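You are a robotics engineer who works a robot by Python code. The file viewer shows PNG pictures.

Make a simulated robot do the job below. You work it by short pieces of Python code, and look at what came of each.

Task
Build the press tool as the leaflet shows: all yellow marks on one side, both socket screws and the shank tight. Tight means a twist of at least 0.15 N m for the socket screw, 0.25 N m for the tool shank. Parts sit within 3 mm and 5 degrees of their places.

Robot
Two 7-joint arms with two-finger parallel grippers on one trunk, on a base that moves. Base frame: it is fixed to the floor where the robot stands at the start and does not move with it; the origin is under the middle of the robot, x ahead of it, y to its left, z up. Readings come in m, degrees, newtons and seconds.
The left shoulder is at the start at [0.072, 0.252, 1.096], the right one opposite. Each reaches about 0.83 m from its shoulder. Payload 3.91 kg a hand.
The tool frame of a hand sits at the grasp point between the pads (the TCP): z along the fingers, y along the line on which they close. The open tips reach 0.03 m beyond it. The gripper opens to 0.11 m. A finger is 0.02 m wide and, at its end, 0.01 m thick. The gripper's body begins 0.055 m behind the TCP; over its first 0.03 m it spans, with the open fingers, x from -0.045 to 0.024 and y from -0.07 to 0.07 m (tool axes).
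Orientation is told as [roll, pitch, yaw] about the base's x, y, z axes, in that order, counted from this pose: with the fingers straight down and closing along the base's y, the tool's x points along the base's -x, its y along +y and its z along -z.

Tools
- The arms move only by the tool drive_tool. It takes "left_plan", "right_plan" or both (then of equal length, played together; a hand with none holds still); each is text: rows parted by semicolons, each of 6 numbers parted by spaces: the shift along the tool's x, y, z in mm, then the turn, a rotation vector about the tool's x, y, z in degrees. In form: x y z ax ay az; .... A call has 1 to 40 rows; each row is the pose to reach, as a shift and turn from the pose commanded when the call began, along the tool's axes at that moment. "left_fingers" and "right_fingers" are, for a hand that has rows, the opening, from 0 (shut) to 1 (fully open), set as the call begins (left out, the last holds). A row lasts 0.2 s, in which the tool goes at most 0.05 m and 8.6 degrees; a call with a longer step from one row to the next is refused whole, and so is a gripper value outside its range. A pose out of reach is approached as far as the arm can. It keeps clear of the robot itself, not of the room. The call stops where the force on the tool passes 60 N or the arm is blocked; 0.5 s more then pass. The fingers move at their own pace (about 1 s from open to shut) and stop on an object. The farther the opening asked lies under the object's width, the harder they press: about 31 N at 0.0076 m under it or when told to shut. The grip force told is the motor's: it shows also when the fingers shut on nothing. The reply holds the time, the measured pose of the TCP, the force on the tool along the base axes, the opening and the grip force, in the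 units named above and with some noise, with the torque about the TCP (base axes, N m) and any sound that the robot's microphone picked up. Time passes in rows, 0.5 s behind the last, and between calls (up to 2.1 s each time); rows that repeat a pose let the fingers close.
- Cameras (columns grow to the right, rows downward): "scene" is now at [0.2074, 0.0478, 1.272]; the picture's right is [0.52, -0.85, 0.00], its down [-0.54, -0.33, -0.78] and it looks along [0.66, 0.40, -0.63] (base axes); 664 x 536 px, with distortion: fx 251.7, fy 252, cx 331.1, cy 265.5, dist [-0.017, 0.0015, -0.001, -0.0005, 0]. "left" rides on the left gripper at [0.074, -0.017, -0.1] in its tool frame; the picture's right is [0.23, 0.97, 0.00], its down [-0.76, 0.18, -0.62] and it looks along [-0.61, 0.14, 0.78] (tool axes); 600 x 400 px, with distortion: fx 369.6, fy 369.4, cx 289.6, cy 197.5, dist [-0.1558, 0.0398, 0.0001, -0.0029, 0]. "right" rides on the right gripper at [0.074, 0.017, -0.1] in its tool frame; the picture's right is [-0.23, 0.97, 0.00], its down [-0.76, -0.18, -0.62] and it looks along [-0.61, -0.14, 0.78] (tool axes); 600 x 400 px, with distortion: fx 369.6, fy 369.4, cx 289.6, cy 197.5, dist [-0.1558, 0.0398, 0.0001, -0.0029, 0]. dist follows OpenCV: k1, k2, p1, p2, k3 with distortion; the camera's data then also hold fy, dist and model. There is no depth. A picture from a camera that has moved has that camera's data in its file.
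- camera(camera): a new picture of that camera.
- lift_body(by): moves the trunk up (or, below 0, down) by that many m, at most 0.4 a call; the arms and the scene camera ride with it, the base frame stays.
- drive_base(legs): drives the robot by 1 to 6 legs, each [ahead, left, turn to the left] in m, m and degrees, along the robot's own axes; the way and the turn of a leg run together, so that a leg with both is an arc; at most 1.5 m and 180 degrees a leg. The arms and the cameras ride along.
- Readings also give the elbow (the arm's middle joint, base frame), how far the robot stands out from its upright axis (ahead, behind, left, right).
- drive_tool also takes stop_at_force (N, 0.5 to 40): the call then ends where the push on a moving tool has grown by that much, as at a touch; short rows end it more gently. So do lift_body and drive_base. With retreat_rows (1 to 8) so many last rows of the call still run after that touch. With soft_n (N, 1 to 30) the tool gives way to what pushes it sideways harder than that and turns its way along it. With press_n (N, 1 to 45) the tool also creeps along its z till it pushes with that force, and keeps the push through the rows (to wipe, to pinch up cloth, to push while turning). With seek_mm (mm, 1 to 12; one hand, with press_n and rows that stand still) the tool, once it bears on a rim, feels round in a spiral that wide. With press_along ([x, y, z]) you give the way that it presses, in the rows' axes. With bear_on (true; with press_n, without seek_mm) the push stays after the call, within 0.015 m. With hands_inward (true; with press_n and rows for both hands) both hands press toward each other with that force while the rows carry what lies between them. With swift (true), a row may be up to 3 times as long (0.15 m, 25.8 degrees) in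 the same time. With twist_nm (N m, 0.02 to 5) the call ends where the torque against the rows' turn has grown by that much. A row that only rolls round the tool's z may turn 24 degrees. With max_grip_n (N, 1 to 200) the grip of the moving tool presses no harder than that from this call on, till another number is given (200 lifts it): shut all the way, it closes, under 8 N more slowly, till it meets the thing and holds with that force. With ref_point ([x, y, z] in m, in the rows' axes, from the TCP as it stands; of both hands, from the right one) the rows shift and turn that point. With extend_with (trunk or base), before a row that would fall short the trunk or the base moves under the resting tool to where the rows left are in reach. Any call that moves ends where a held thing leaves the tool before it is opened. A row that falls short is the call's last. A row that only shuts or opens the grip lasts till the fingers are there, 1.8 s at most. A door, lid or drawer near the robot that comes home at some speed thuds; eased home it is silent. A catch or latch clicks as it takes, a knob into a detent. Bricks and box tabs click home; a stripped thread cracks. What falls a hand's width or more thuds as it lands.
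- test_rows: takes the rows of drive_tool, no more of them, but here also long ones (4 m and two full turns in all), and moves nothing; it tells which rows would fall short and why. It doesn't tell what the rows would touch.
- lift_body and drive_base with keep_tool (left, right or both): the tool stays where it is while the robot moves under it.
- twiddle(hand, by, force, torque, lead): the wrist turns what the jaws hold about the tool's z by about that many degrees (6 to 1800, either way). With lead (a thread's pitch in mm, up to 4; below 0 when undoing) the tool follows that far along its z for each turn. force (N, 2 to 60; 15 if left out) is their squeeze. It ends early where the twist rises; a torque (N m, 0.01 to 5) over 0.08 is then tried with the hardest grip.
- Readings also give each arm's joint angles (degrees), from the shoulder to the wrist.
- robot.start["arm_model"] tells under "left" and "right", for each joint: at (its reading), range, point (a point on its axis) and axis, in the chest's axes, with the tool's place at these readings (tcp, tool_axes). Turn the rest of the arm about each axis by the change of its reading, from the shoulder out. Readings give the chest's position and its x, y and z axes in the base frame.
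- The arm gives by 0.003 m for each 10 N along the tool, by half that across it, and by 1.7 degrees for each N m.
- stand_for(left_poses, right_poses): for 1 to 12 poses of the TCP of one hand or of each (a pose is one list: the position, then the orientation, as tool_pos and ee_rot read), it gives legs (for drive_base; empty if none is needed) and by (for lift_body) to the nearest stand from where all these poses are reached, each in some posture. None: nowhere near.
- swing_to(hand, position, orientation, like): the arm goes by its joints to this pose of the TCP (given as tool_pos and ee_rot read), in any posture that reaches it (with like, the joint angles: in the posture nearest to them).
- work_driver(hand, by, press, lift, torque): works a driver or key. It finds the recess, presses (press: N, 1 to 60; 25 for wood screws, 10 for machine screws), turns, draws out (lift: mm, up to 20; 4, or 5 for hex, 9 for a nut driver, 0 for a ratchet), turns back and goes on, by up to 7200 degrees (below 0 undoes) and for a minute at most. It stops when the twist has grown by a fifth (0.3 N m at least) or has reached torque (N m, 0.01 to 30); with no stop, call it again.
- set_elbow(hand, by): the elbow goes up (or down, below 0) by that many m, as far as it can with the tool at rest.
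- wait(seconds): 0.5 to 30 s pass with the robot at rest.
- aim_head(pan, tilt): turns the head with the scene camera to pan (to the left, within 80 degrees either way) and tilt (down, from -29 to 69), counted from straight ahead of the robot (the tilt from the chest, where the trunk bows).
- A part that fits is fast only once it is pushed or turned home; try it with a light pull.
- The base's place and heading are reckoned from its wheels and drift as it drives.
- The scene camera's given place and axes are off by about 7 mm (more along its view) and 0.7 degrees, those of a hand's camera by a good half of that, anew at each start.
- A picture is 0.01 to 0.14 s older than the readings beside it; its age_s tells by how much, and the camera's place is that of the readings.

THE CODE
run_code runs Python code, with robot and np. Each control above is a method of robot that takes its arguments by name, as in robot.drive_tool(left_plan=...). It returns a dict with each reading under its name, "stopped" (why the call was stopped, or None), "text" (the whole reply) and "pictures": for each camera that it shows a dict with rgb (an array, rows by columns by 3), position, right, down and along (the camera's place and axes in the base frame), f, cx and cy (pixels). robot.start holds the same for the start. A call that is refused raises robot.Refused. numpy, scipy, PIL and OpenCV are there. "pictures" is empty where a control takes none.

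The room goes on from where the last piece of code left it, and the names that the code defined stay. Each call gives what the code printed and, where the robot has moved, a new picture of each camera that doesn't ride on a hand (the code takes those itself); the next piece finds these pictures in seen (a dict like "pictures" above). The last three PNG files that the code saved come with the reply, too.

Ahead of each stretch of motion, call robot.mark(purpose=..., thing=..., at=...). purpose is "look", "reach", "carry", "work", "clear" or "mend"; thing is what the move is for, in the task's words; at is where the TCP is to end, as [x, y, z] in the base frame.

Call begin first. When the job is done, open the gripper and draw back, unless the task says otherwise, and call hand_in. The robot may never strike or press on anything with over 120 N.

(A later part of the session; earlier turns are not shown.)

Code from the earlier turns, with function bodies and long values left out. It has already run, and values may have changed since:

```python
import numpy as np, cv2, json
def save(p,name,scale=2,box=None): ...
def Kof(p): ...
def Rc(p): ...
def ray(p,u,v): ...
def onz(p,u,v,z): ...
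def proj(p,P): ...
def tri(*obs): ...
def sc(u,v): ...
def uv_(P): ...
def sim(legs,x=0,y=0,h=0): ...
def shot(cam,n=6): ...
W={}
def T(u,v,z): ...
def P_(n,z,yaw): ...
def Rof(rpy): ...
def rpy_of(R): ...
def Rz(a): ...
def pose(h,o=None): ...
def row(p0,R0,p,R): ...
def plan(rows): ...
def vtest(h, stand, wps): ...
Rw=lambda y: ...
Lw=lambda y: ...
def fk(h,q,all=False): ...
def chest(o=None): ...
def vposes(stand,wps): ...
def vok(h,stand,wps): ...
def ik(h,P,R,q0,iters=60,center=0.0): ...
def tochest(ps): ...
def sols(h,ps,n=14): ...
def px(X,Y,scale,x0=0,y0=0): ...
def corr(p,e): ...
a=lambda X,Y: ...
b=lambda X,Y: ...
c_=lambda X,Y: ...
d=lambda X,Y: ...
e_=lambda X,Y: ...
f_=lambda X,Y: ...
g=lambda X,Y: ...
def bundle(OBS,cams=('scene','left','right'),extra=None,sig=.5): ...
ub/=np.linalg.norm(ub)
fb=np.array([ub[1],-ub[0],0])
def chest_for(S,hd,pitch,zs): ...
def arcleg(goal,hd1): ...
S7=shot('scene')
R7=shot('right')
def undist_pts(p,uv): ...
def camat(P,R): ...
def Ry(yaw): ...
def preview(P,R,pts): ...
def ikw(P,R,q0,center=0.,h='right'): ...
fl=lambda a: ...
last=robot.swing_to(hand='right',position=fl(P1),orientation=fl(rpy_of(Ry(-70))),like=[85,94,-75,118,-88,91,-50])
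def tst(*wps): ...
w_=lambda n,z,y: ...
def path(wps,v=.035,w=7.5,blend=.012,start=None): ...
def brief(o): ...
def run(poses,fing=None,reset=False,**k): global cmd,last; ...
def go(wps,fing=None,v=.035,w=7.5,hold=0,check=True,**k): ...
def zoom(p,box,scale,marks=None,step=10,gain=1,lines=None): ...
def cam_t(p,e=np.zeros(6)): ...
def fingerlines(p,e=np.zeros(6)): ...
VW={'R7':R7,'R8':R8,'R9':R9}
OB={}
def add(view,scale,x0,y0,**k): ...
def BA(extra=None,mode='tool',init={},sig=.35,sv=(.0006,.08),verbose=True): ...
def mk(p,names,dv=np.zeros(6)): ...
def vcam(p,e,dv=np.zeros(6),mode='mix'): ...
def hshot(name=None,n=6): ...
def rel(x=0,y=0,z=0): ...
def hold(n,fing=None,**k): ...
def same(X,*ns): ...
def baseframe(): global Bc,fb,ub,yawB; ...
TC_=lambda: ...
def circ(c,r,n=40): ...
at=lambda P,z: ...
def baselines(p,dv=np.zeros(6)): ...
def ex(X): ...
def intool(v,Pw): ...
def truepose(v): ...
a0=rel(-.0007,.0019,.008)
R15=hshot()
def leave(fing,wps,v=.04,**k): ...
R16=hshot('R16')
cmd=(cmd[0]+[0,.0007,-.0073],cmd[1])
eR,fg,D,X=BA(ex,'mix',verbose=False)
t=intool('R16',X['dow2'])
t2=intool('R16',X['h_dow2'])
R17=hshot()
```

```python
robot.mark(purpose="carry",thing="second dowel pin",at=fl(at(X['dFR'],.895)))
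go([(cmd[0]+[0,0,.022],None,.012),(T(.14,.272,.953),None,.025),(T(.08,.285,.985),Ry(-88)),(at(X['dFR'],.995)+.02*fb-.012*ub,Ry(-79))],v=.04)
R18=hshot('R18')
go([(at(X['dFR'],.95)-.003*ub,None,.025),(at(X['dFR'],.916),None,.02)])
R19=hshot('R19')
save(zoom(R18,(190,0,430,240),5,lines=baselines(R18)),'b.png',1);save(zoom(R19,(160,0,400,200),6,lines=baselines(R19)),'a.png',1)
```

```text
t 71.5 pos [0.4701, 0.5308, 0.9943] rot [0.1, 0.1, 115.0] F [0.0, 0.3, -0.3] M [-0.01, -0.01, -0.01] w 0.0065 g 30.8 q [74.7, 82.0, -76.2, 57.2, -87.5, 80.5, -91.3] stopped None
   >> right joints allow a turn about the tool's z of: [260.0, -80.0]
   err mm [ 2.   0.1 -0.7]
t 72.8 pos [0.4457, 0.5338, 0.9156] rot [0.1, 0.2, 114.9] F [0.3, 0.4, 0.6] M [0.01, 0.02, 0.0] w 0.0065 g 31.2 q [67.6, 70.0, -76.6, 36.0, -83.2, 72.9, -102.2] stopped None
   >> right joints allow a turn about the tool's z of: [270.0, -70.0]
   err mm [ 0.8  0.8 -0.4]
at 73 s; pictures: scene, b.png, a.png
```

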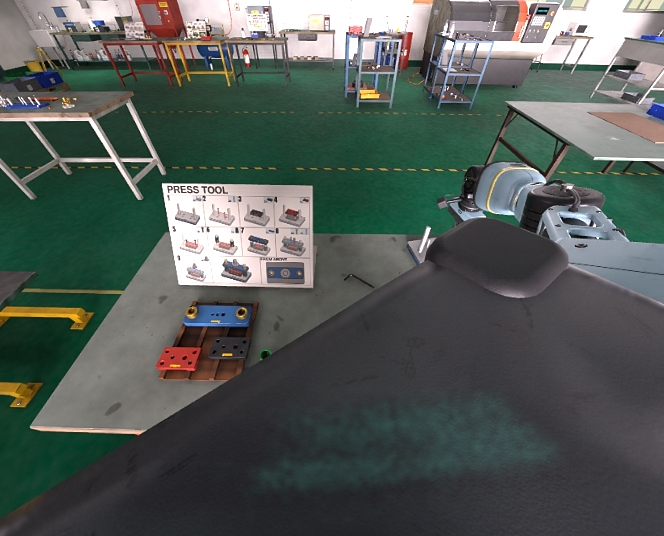

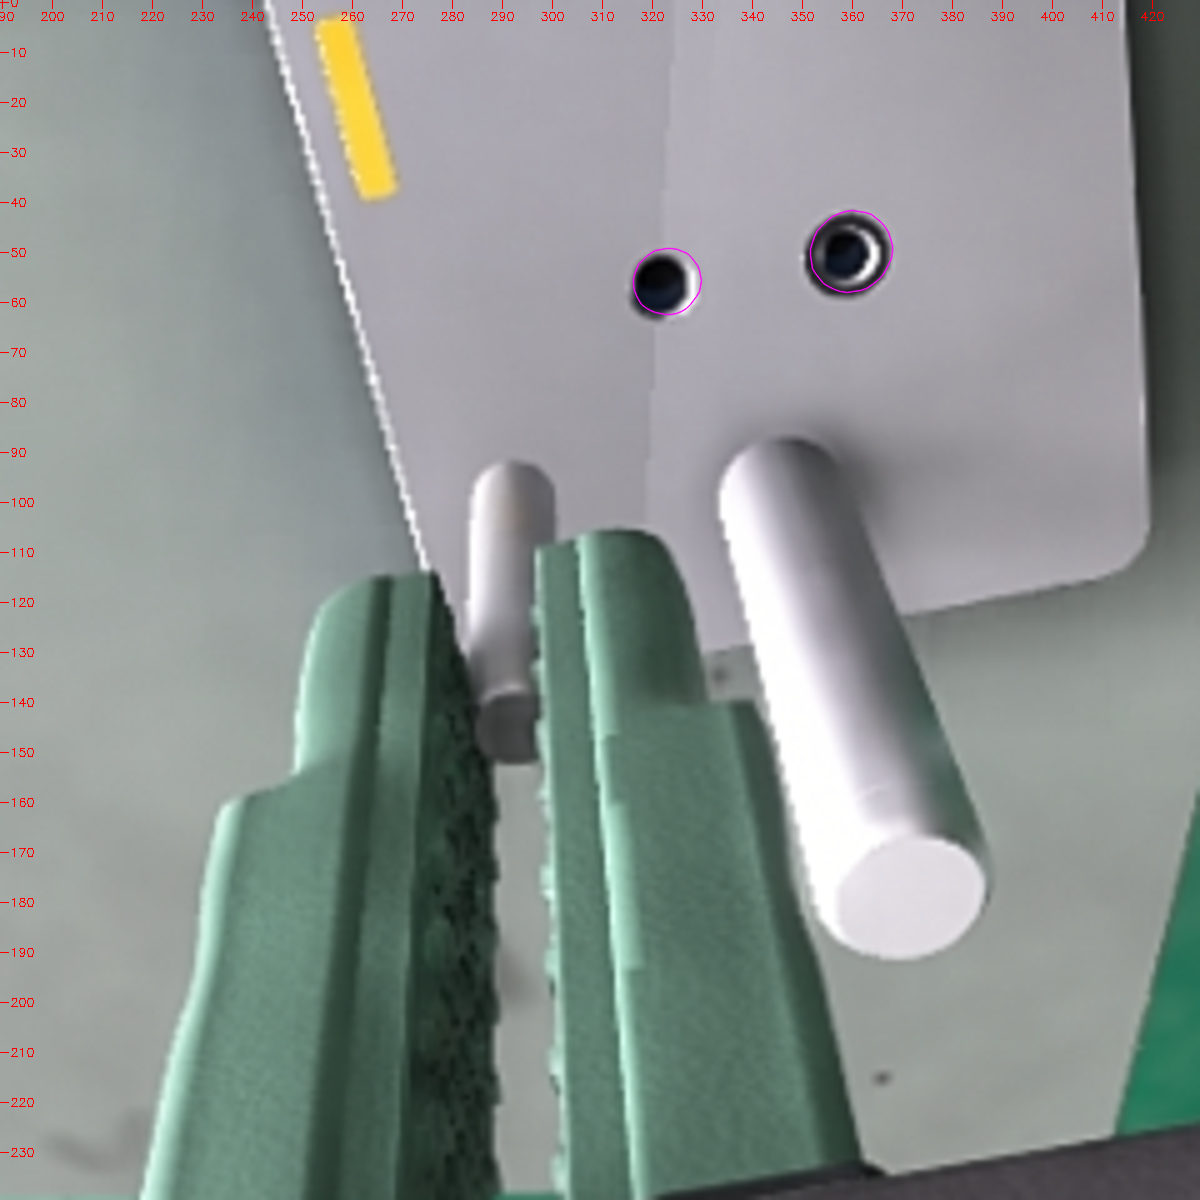

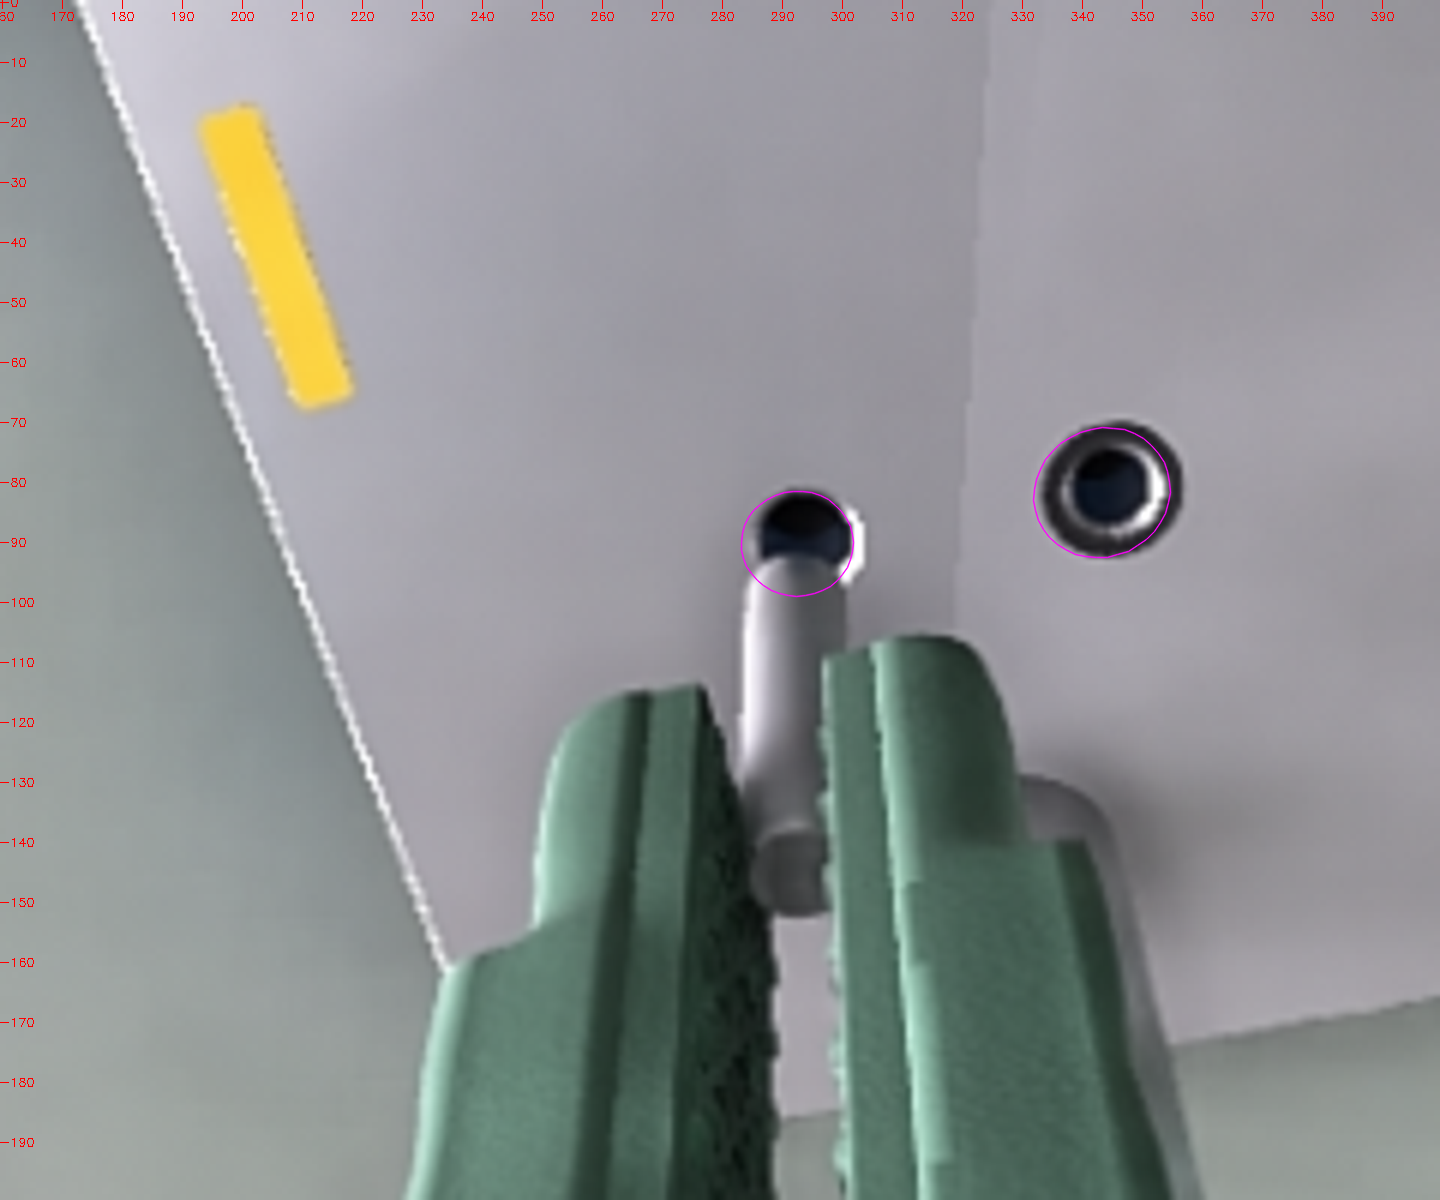

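```python
add('R18',5,190,0,dFR=(664,286),sBR=(847,254),ym=(357,109),pil2=(909,896))
add('R19',6,160,0,dFR=(808,540),sBR=(1112,489),ym=(278,259))
def ex(X):
    r=same(X,'h_dow1','h_p1','h_p2','h_dow2','h_scr1','h_scr2')+same(X,'sFL','dFR','sBR','dBL','ym')+same(X,'k1','k2','k3','k4','k5')+same(X,'pil1','pil2')
    return np.array(r)
INIT={'pil2':Bc+.0677*ub+[0,0,.1015]}
def refit(verbose=False):
    global eR,fg,D,X
    eR,fg,D,X=BA(ex,'mix',init=INIT,verbose=verbose)
refit();baseframe()
t=intool('R19',X['dFR']);print(t)
assert np.abs(t[:2]).max()<.003
a0=rel(t[0]-.0002,t[1]-.0004,.007);A_dFR=a0.copy()
go([(a0,None,.005),(a0-[0,0,.018],None,.003)],stop_at_force=8)
R20=hshot();save(zoom(R20,(160,60,400,250),5),'a.png',1)
```

```text
cost 45.7 dof 100 e [-0.0017  0.0025  0.0008 -0.0085  0.0047 -0.0021] sd [0.0002 0.0018 0.0023 0.0016 0.0014 0.0011] fing [0.0095 0.0009 0.0321] [0.0001 0.0001 0.003 ]
Bc [0.4471 0.4977 0.8398] yaw 115.26583887981869 {'sFL': array([-33.7,  14.6,  -0. ]), 'sBR': array([ 34.2, -12.8,   0.1]), 'dFR': array([33. , 12.8, -0. ]), 'dBL': array([-33.5, -14.6,  -0. ]), 'pil1': array([-67.8,   0.1, 101.7]), 'pil2': array([ 67.8,   1.4, 101.7]), 'ym': array([-0. , 47.8, -0. ])}
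[-0.0002  0.0015  0.0759]
t 74.5 pos [0.4432, 0.5331, 0.9066] rot [0.1, 0.2, 114.9] F [-0.6, 0.2, 2.4] M [-0.02, -0.02, 0.02] w 0.0065 g 30.5 q [67.1, 67.5, -76.3, 31.4, -82.8, 72.4, -104.5] stopped stopped in row 6 (right hand): the force on the tool changed by as much as was asked; the commanded pose now lies on the row's line, as far along as the tool got
   >> right joints allow a turn about the tool's z of: [270.0, -60.0]
   >> stopped in row 6 (right hand): the force on the tool changed by as much as was asked; the commanded pose now lies on the row's line, as far along as the tool got
at 75 s; pictures: scene, a.png
```

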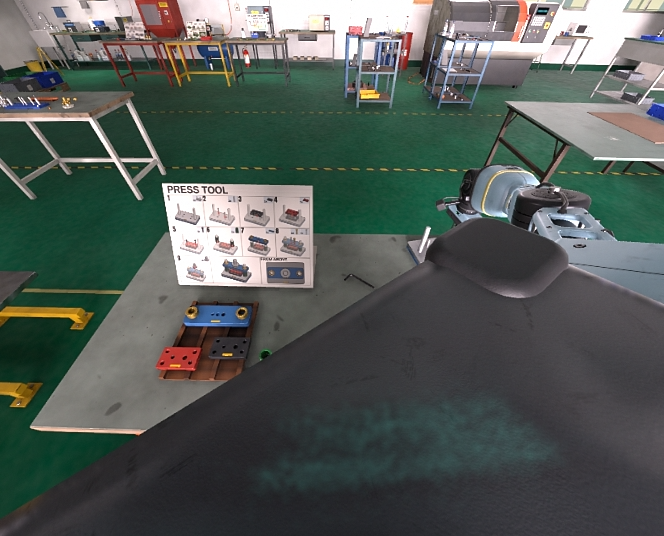

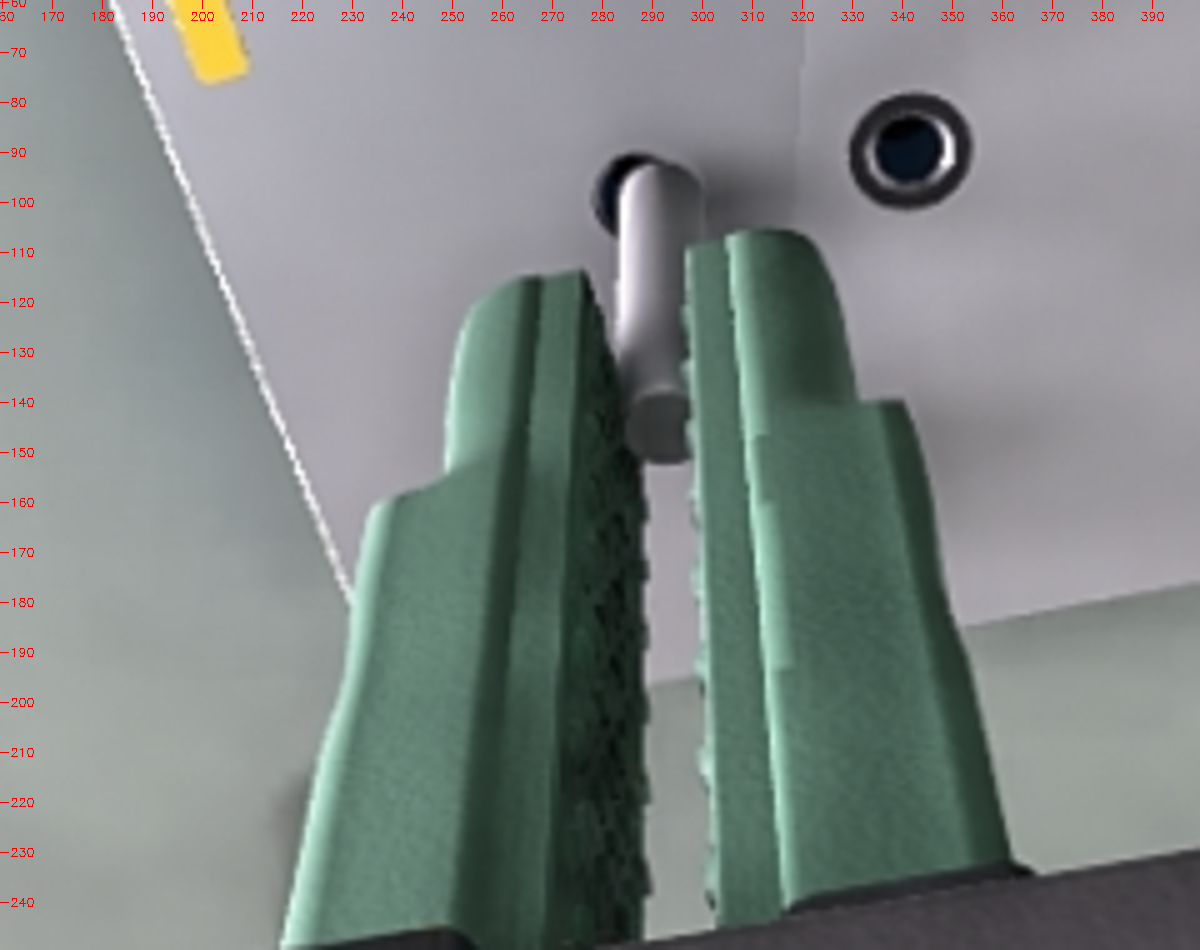

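```python
cmd=(at(a0,last['right_tool_pos'][2]),cmd[1]);cmd=(cmd[0],Ry(-79));R20['cmd']=cmd[0].copy();VW['R20']=R20
add('R20',5,160,60,sBR=(910,151),dFR=(637,196))
refit();t=intool('R20',X['dFR']);print(t,D['R20'],D['R19'])
robot.mark(purpose="mend",thing="second dowel pin",at=fl(at(X['dFR'],.895)))
a0=rel(t[0]-.0002,t[1]-.0004+.0003,-.0015)
go([(a0,None,.003),(a0-[0,0,.017],None,.003)],stop_at_force=8)
R21=hshot();save(zoom(R21,(160,60,400,250),5),'a.png',1)
```

```text
cost 53.2 dof 104 e [-0.0017  0.0024  0.0008 -0.0089  0.0046 -0.0019] sd [0.0002 0.0018 0.0023 0.0016 0.0014 0.0011] fing [0.0095 0.0009 0.0321] [0.0001 0.0001 0.0029]
[ 0.0002 -0.0019  0.0654] [-0.0003 -0.0003 -0.0005 -0.0001  0.      0.0001] [ 0.0007  0.0006  0.0001  0.0002 -0.0002  0.    ]
t 76.9 pos [0.4445, 0.5337, 0.8937] rot [0.2, 0.2, 114.9] F [-0.3, -0.5, 2.5] M [0.0, 0.04, 0.02] w 0.0065 g 31.5 q [65.6, 66.4, -76.0, 29.8, -82.0, 71.2, -105.4] stopped stopped in row 8 (right hand): the force on the tool changed by as much as was asked; the commanded pose now lies on the row's line, as far along as the tool got
   >> right joints allow a turn about the tool's z of: [270.0, -60.0]
   >> stopped in row 8 (right hand): the force on the tool changed by as much as was asked; the commanded pose now lies on the row's line, as far along as the tool got
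at 77 s; pictures: scene, a.png
```

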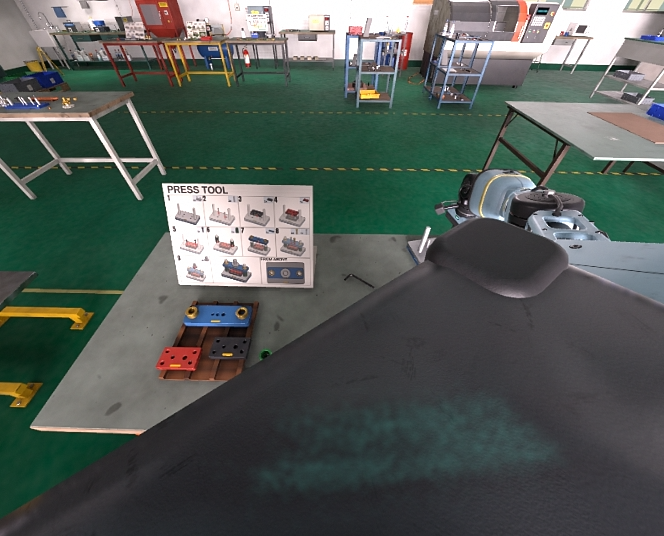

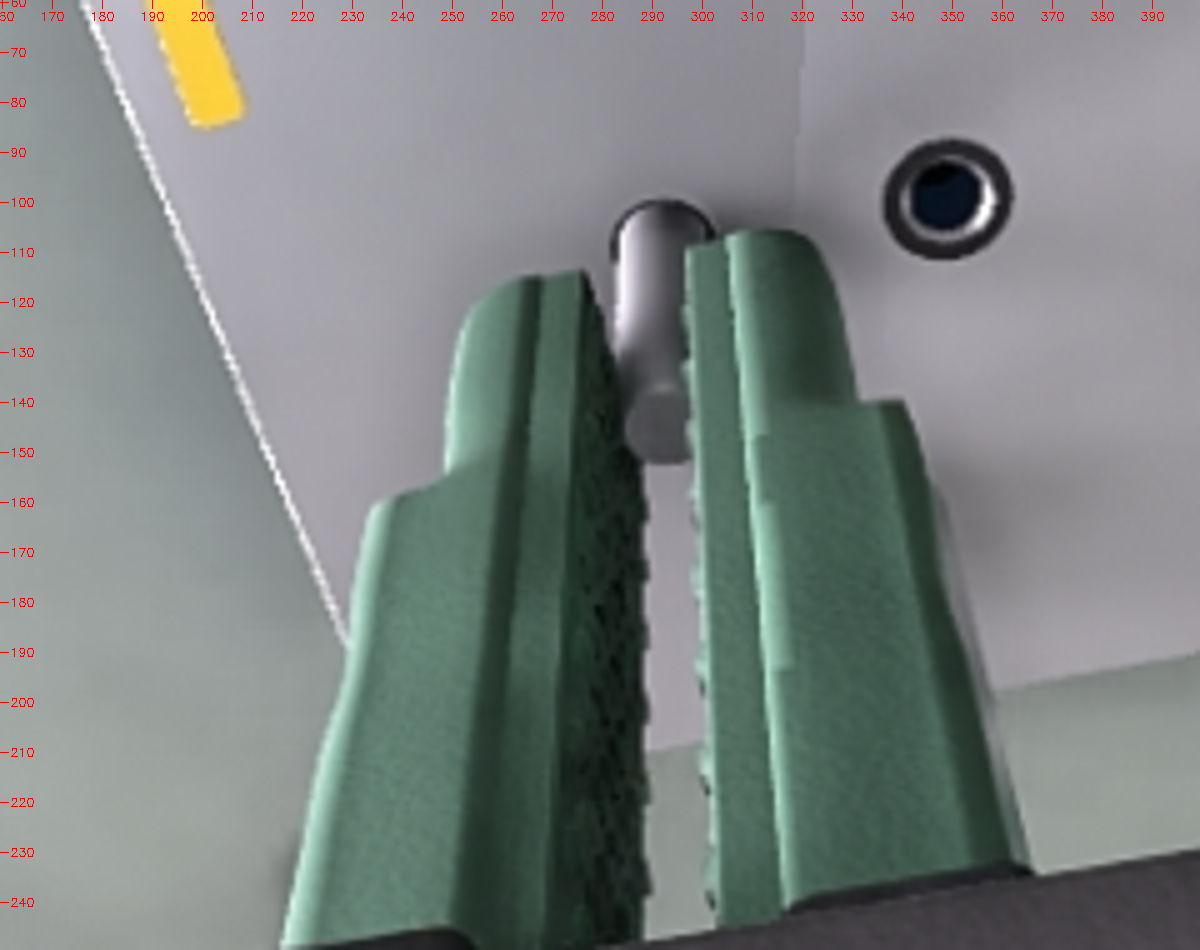

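```python
cmd=(at(a0,last['right_tool_pos'][2]-.0005),Ry(-79))
robot.mark(purpose="clear",thing="second dowel pin",at=fl(T(-.125,.335,1.0)))
leave(.022,[(at(a0,.92),None,.02),(at(a0,.965)-.012*ub+.015*fb,None),(T(-.125,.335,1.0),None)])
R22=hshot('R22')
robot.mark(purpose="reach",thing="black die plate",at=fl(at(W['black'],.868)))
go([(T(.03,.1,1.0),Ry(-84)),(T(.11,-.1,1.0),Ry(-88)),(T(.165,-.245,.98),Ry(-90))],fing=.076,v=.045)
R23=hshot('R23')
save(zoom(R22,(300,20,540,220),6,lines=baselines(R22)),'a.png',1);save(zoom(R23,(170,0,430,240),5),'b.png',1)
```

```text
t 79.0 pos [0.5306, 0.467, 0.9999] rot [-0.1, 0.0, 114.9] F [-0.4, -0.8, -0.3] M [0.0, 0.01, -0.04] w 0.0214 g 0.2 q [71.0, 87.1, -73.4, 80.9, -89.8, 79.9, -72.2] stopped None
   >> right joints allow a turn about the tool's z of: [240.0, -100.0]
   err mm [ 0.4 -3.2 -0.1]
t 82.7 pos [0.9514, -0.0239, 0.9808] rot [-0.2, -0.1, 104.2] F [-0.2, 0.0, 0.5] M [-0.02, 0.02, -0.02] w 0.0766 g 0.1 q [79.3, 11.7, -80.6, 86.4, -108.2, 94.2, 17.4] stopped None
   >> right joints allow a turn about the tool's z of: [160.0, -190.0]
   err mm [ 0.4 -0.7  0.8]
at 83 s; pictures: scene, a.png, b.png
```

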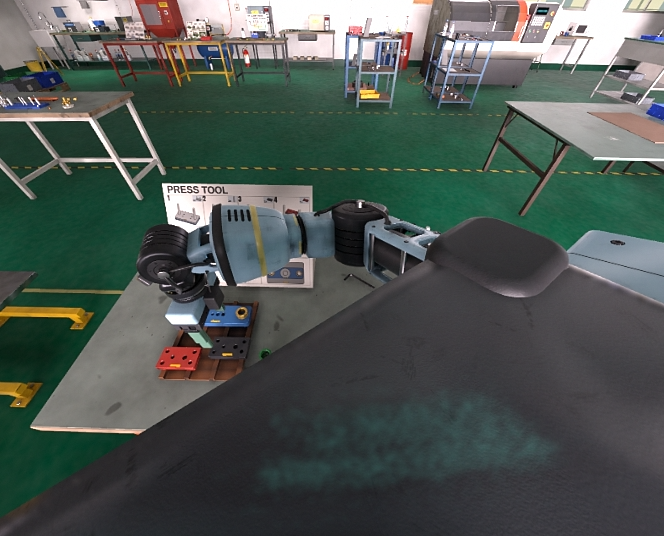

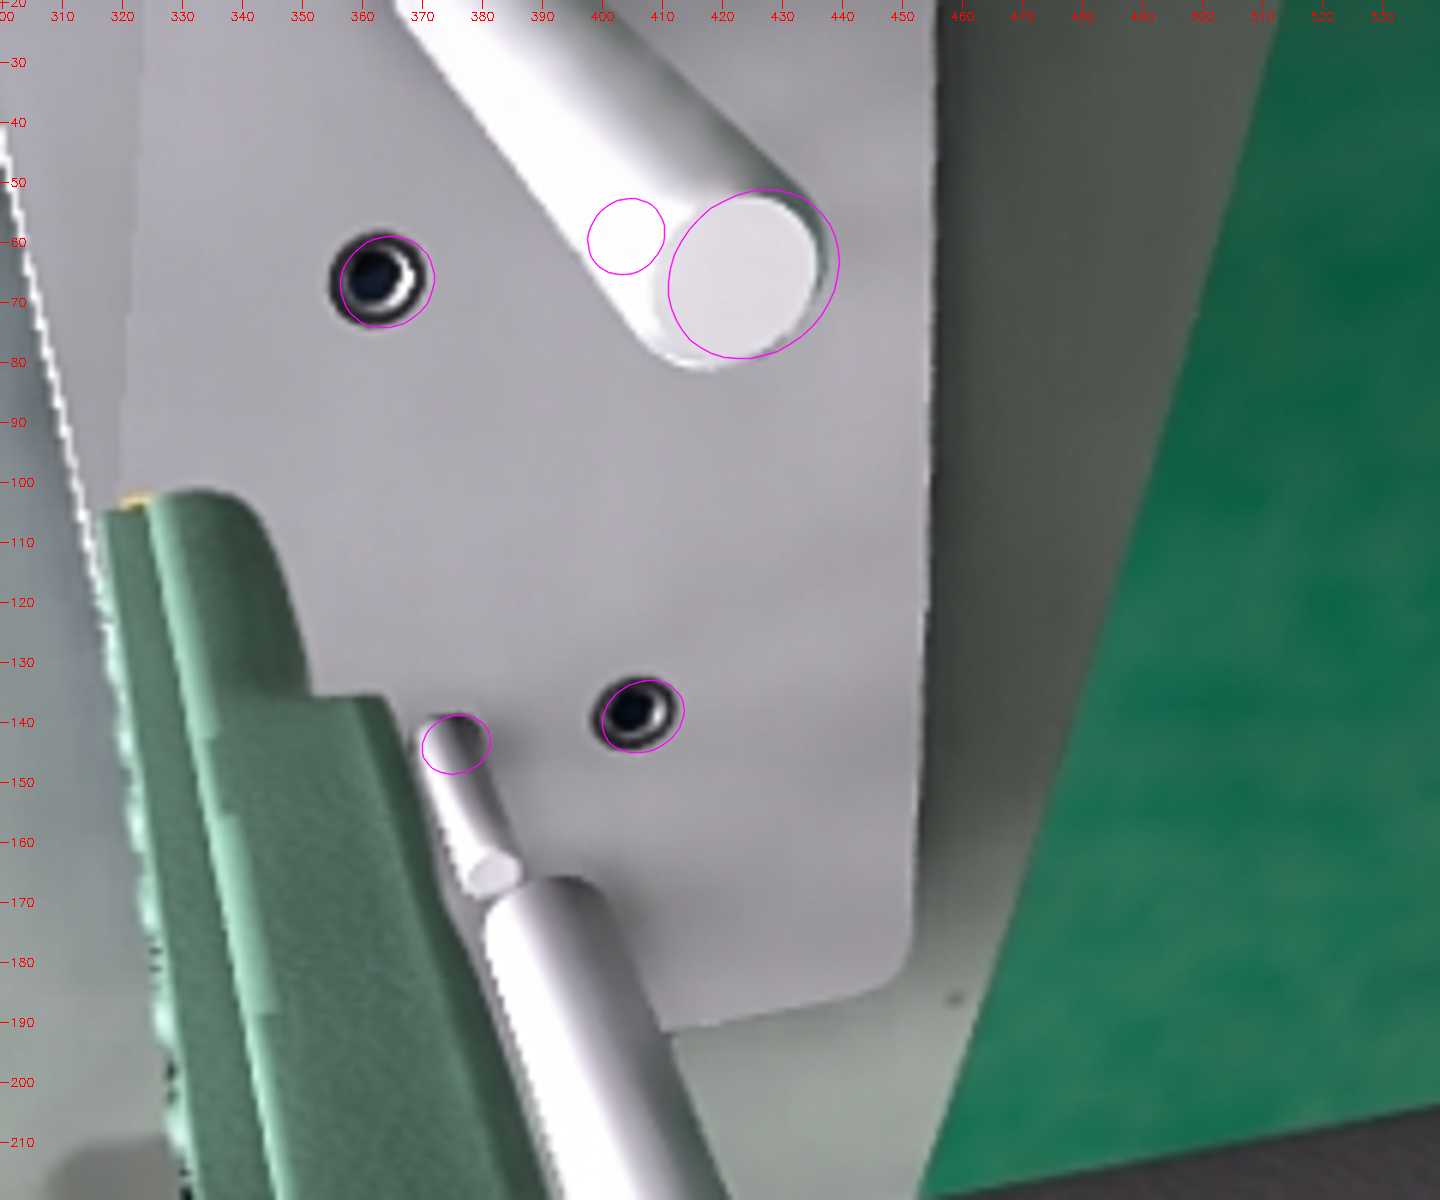

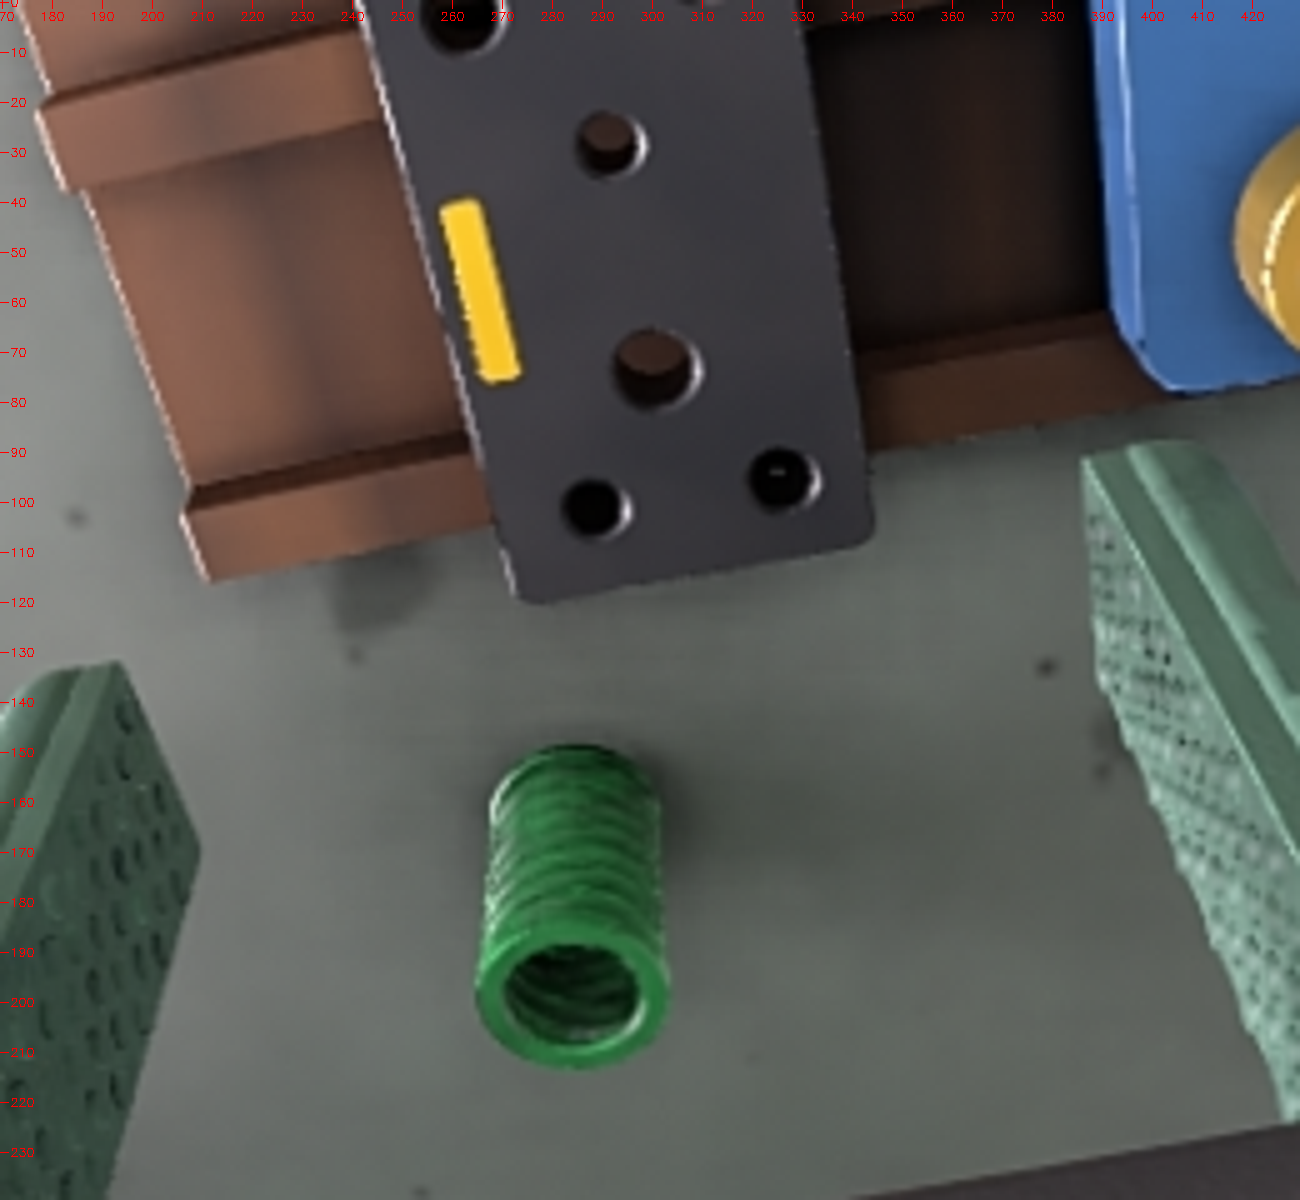

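```python
add('R22',6,300,20,sFL=(377,279),sBR=(634,714),pil1=(737,277),d2top=(492,873))
add('R23',5,170,0,k_dFR=(598,509),k_sBR=(785,480),k_c1=(612,145),k_c2=(659,369),k_ym=(481,293),spr1=(573,995),k6=(1046,667))
save(zoom(R7,(400,0,600,135),7,gain=1.4),'a.png',1)
save(zoom(S7,(150,295,280,385),10,gain=1.4),'b.png',1)
```

```text
at 83 s; pictures: a.png, b.png
```

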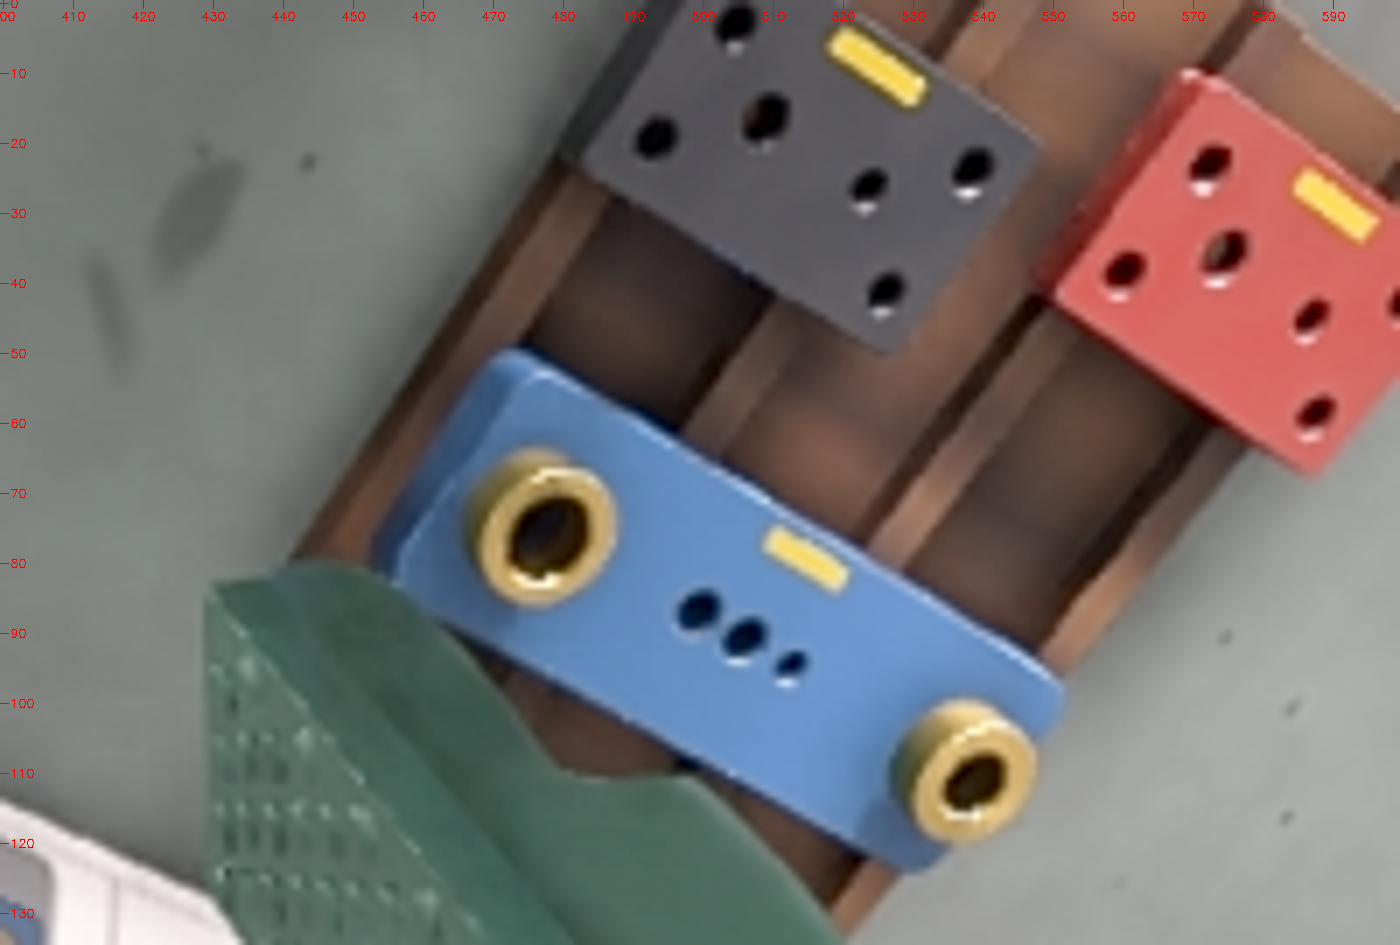

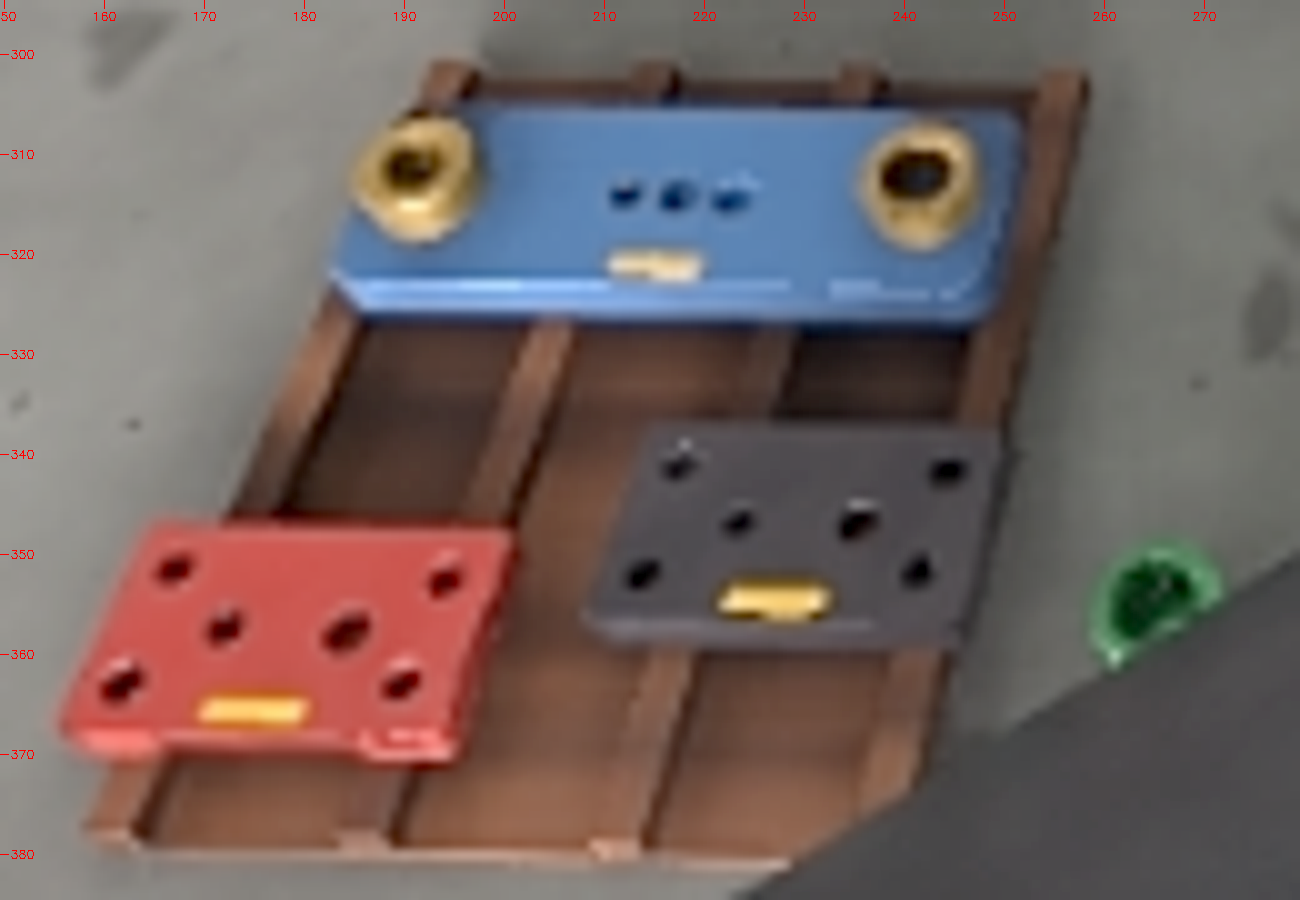

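```python
add('R7',7,400,0,k_dFR=(735,27),k_sBR=(656,140),k_c2=(765,120),k_c1=(868,190),k_sFL=(972,171),k_dBL=(885,293),k_ym=(877,66),k6=(308,162))
def vcam(p,e,dv=np.zeros(6),mode='mix'):
    P,R=p['tool']
    if 'fk' not in p: p['fk']=p['chest'][0]+p['chest'][1]@fk('right',p['q'])[0]
    P=(P+p['fk'])/2
    q=dict(p);q['tool']=(P+dv[:3],cv2.Rodrigues(np.array(dv[3:]))[0]@R);return cam_t(q,e)
GROUPS=[('h_dow1','h_p1','h_p2','h_dow2','h_scr1','h_scr2'),('sFL','dFR','sBR','dBL','ym'),('k1','k2','k3','k4','k5','k6'),('pil1','pil2'),('k_dFR','k_sBR','k_c1','k_c2','k_ym','k_sFL','k_dBL')]
def ex(X): return np.array(sum([same(X,*g) for g in GROUPS if g[0] in X],[]))
refit();baseframe()
print({v:(D[v][:3]*1000).round(1) for v in D})
for n in X:
    if n.startswith('k'): print(n,X[n],uv_(X[n]))
cv=lambda v:vcam(VW[v],eR,D[v])
zk=X['k_c1'][2]
for n in('k_sFL','k_dBL'): print(n,onz(cv('R7'),*OB[n]['R7'],zk))
E_={k:onz(cv('R23'),*px(*a,5,170,0),zk) for k,a in dict(f1=(361,5),f2=(512,585),b1=(797,5),b2=(874,510),r1=(560,601),r2=(840,547)).items()}
uk=(E_['f2']-E_['f1'])+(E_['b2']-E_['b1']);uk/=np.linalg.norm(uk);fk_=np.array([uk[1],-uk[0],0]);Kc=(X['k_c1']+X['k_c2'])/2
print('yaw',np.degrees(np.arctan2(uk[1],uk[0])),{k:(np.array([(v-Kc)@uk,(v-Kc)@fk_])*1000).round(1) for k,v in list(E_.items())+[(n,X[n]) for n in X if n.startswith('k_')]})
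for zz in(.871,.873): print('d2top',onz(cv('R22'),*OB['d2top']['R22'],zz),X['dFR'])
```

```text
cost 61.0 dof 121 e [-0.0017  0.0023  0.0008 -0.01    0.0046 -0.0013] sd [0.0002 0.0018 0.0023 0.0016 0.0013 0.001 ] fing [0.0095 0.0009 0.0321] [0.0001 0.0001 0.0029]
Bc [0.4474 0.4978 0.8404] yaw 115.18791821071162 {'sFL': array([-33.7,  14.6,  -0. ]), 'sBR': array([ 34.2, -12.9,   0. ]), 'dFR': array([33. , 12.9,  0. ]), 'dBL': array([-33.4, -14.6,  -0. ]), 'pil1': array([-67.7,   0.1, 101.3]), 'pil2': array([ 67.7,   1.4, 101.3]), 'ym': array([ 0.1, 47.7, -0.1])}
{'R7': array([ 0.1, -0.1, -0.2]), 'R8': array([-0. ,  0.6,  0.7]), 'R9': array([ 0.1, -0.2, -0.5]), 'R10': array([-0. ,  0.1, -0.5]), 'R12': array([-0.3,  0. ,  0.1]), 'R13': array([0.5, 0.1, 0. ]), 'R16': array([-0.1, -0.5,  0.1]), 'R18': array([-0.3, -0.7,  0.1]), 'R19': array([0.6, 0.5, 0.2]), 'R20': array([ 0. , -0.3, -0.5]), 'R22': array([-0.7,  0.4,  0.5]), 'R23': array([0.2, 0.1, 0.1])}
k1 [0.5635 0.4327 0.8177] [-0.102  0.291]
k2 [0.5551 0.4467 0.8176] [-0.106  0.306]
k4 [0.5935 0.6701 0.8177] [-0.015  0.514]
k5 [0.4087 0.4213 0.8176] [-0.255  0.317]
k_dFR [0.9516 0.0105 0.8436] [ 0.174 -0.212]
k_sBR [0.9262 0.0055 0.8436] [ 0.148 -0.211]
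k_c1 [ 0.9509 -0.039   0.8436] [ 0.161 -0.26 ]
k_c2 [ 0.9441 -0.0098  0.8436] [ 0.161 -0.23 ]
k_ym [ 0.9673 -0.0197  0.8436] [ 0.182 -0.246]
k6 [0.8775 0.0479 0.8176] [ 0.111 -0.158]
k_sFL [ 0.9688 -0.0542  0.8436]
k_dBL [ 0.9406 -0.0608  0.8436]
yaw 103.04004739125496 {'f1': array([-37.7,  25.9]), 'f2': array([41.9, 26.3]), 'b1': array([-27. , -25.2]), 'b2': array([ 40.8, -25.6]), 'r1': array([45.8, 20.2]), 'r2': array([ 45.5, -20.2]), 'k_dFR': array([33. , 11.9]), 'k_sBR': array([ 33.9, -14. ]), 'k_c1': array([-15.,   0.]), 'k_c2': array([15., -0.]), 'k_ym': array([ 0.1, 20.4])}
d2top [0.4449 0.5339 0.871 ] [0.4451 0.5332 0.8404]
d2top [0.4458 0.5327 0.873 ] [0.4451 0.5332 0.8404]
at 83 s; pictures: none, as the robot has not moved
```

```python
Yw=lambda yaw:Rof([0,0,yaw])
go([(at(Kc+.0003*fk_,.90),Yw(103.05),.03),(at(Kc+.0003*fk_,.865),None,.013)],fing=.068)
R24=hshot('R24')
hold(1,0.,max_grip_n=200)
R25=hshot()
save(zoom(R24,(160,0,430,260),5,gain=1.5,marks=mk(R24,['k_dFR','k_sBR','k_c1','k_c2','k_ym'])),'a.png',1);save(zoom(R25,(160,0,430,260),5,gain=1.5),'b.png',1)
```

```text
t 84.5 pos [0.9474, -0.0246, 0.8654] rot [0.1, -0.1, 103.2] F [0.5, -0.3, 0.0] M [0.03, 0.0, 0.0] w 0.0682 g 0.1 q [70.8, 9.5, -86.7, 76.2, -115.8, 82.8, 13.4] stopped None
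   >> right joints allow a turn about the tool's z of: [180.0, -190.0]
   err mm [-0.4 -0.2  0.4]
t 85.5 pos [0.9477, -0.0246, 0.8652] rot [0.1, -0.1, 103.2] F [0.0, -1.0, -0.3] M [0.12, 0.13, 0.04] w 0.0519 g 31.5 q [70.7, 9.5, -86.7, 76.2, -115.7, 82.8, 13.4] stopped None
   >> left_mean force: [0.13, -0.04, 0.24]
   >> right_mean force: [0.25, 0.04, 0.29]
   >> right joints allow a turn about the tool's z of: [180.0, -190.0]
   err mm [-0.1 -0.2  0.2]
at 86 s; pictures: scene, a.png, b.png
```

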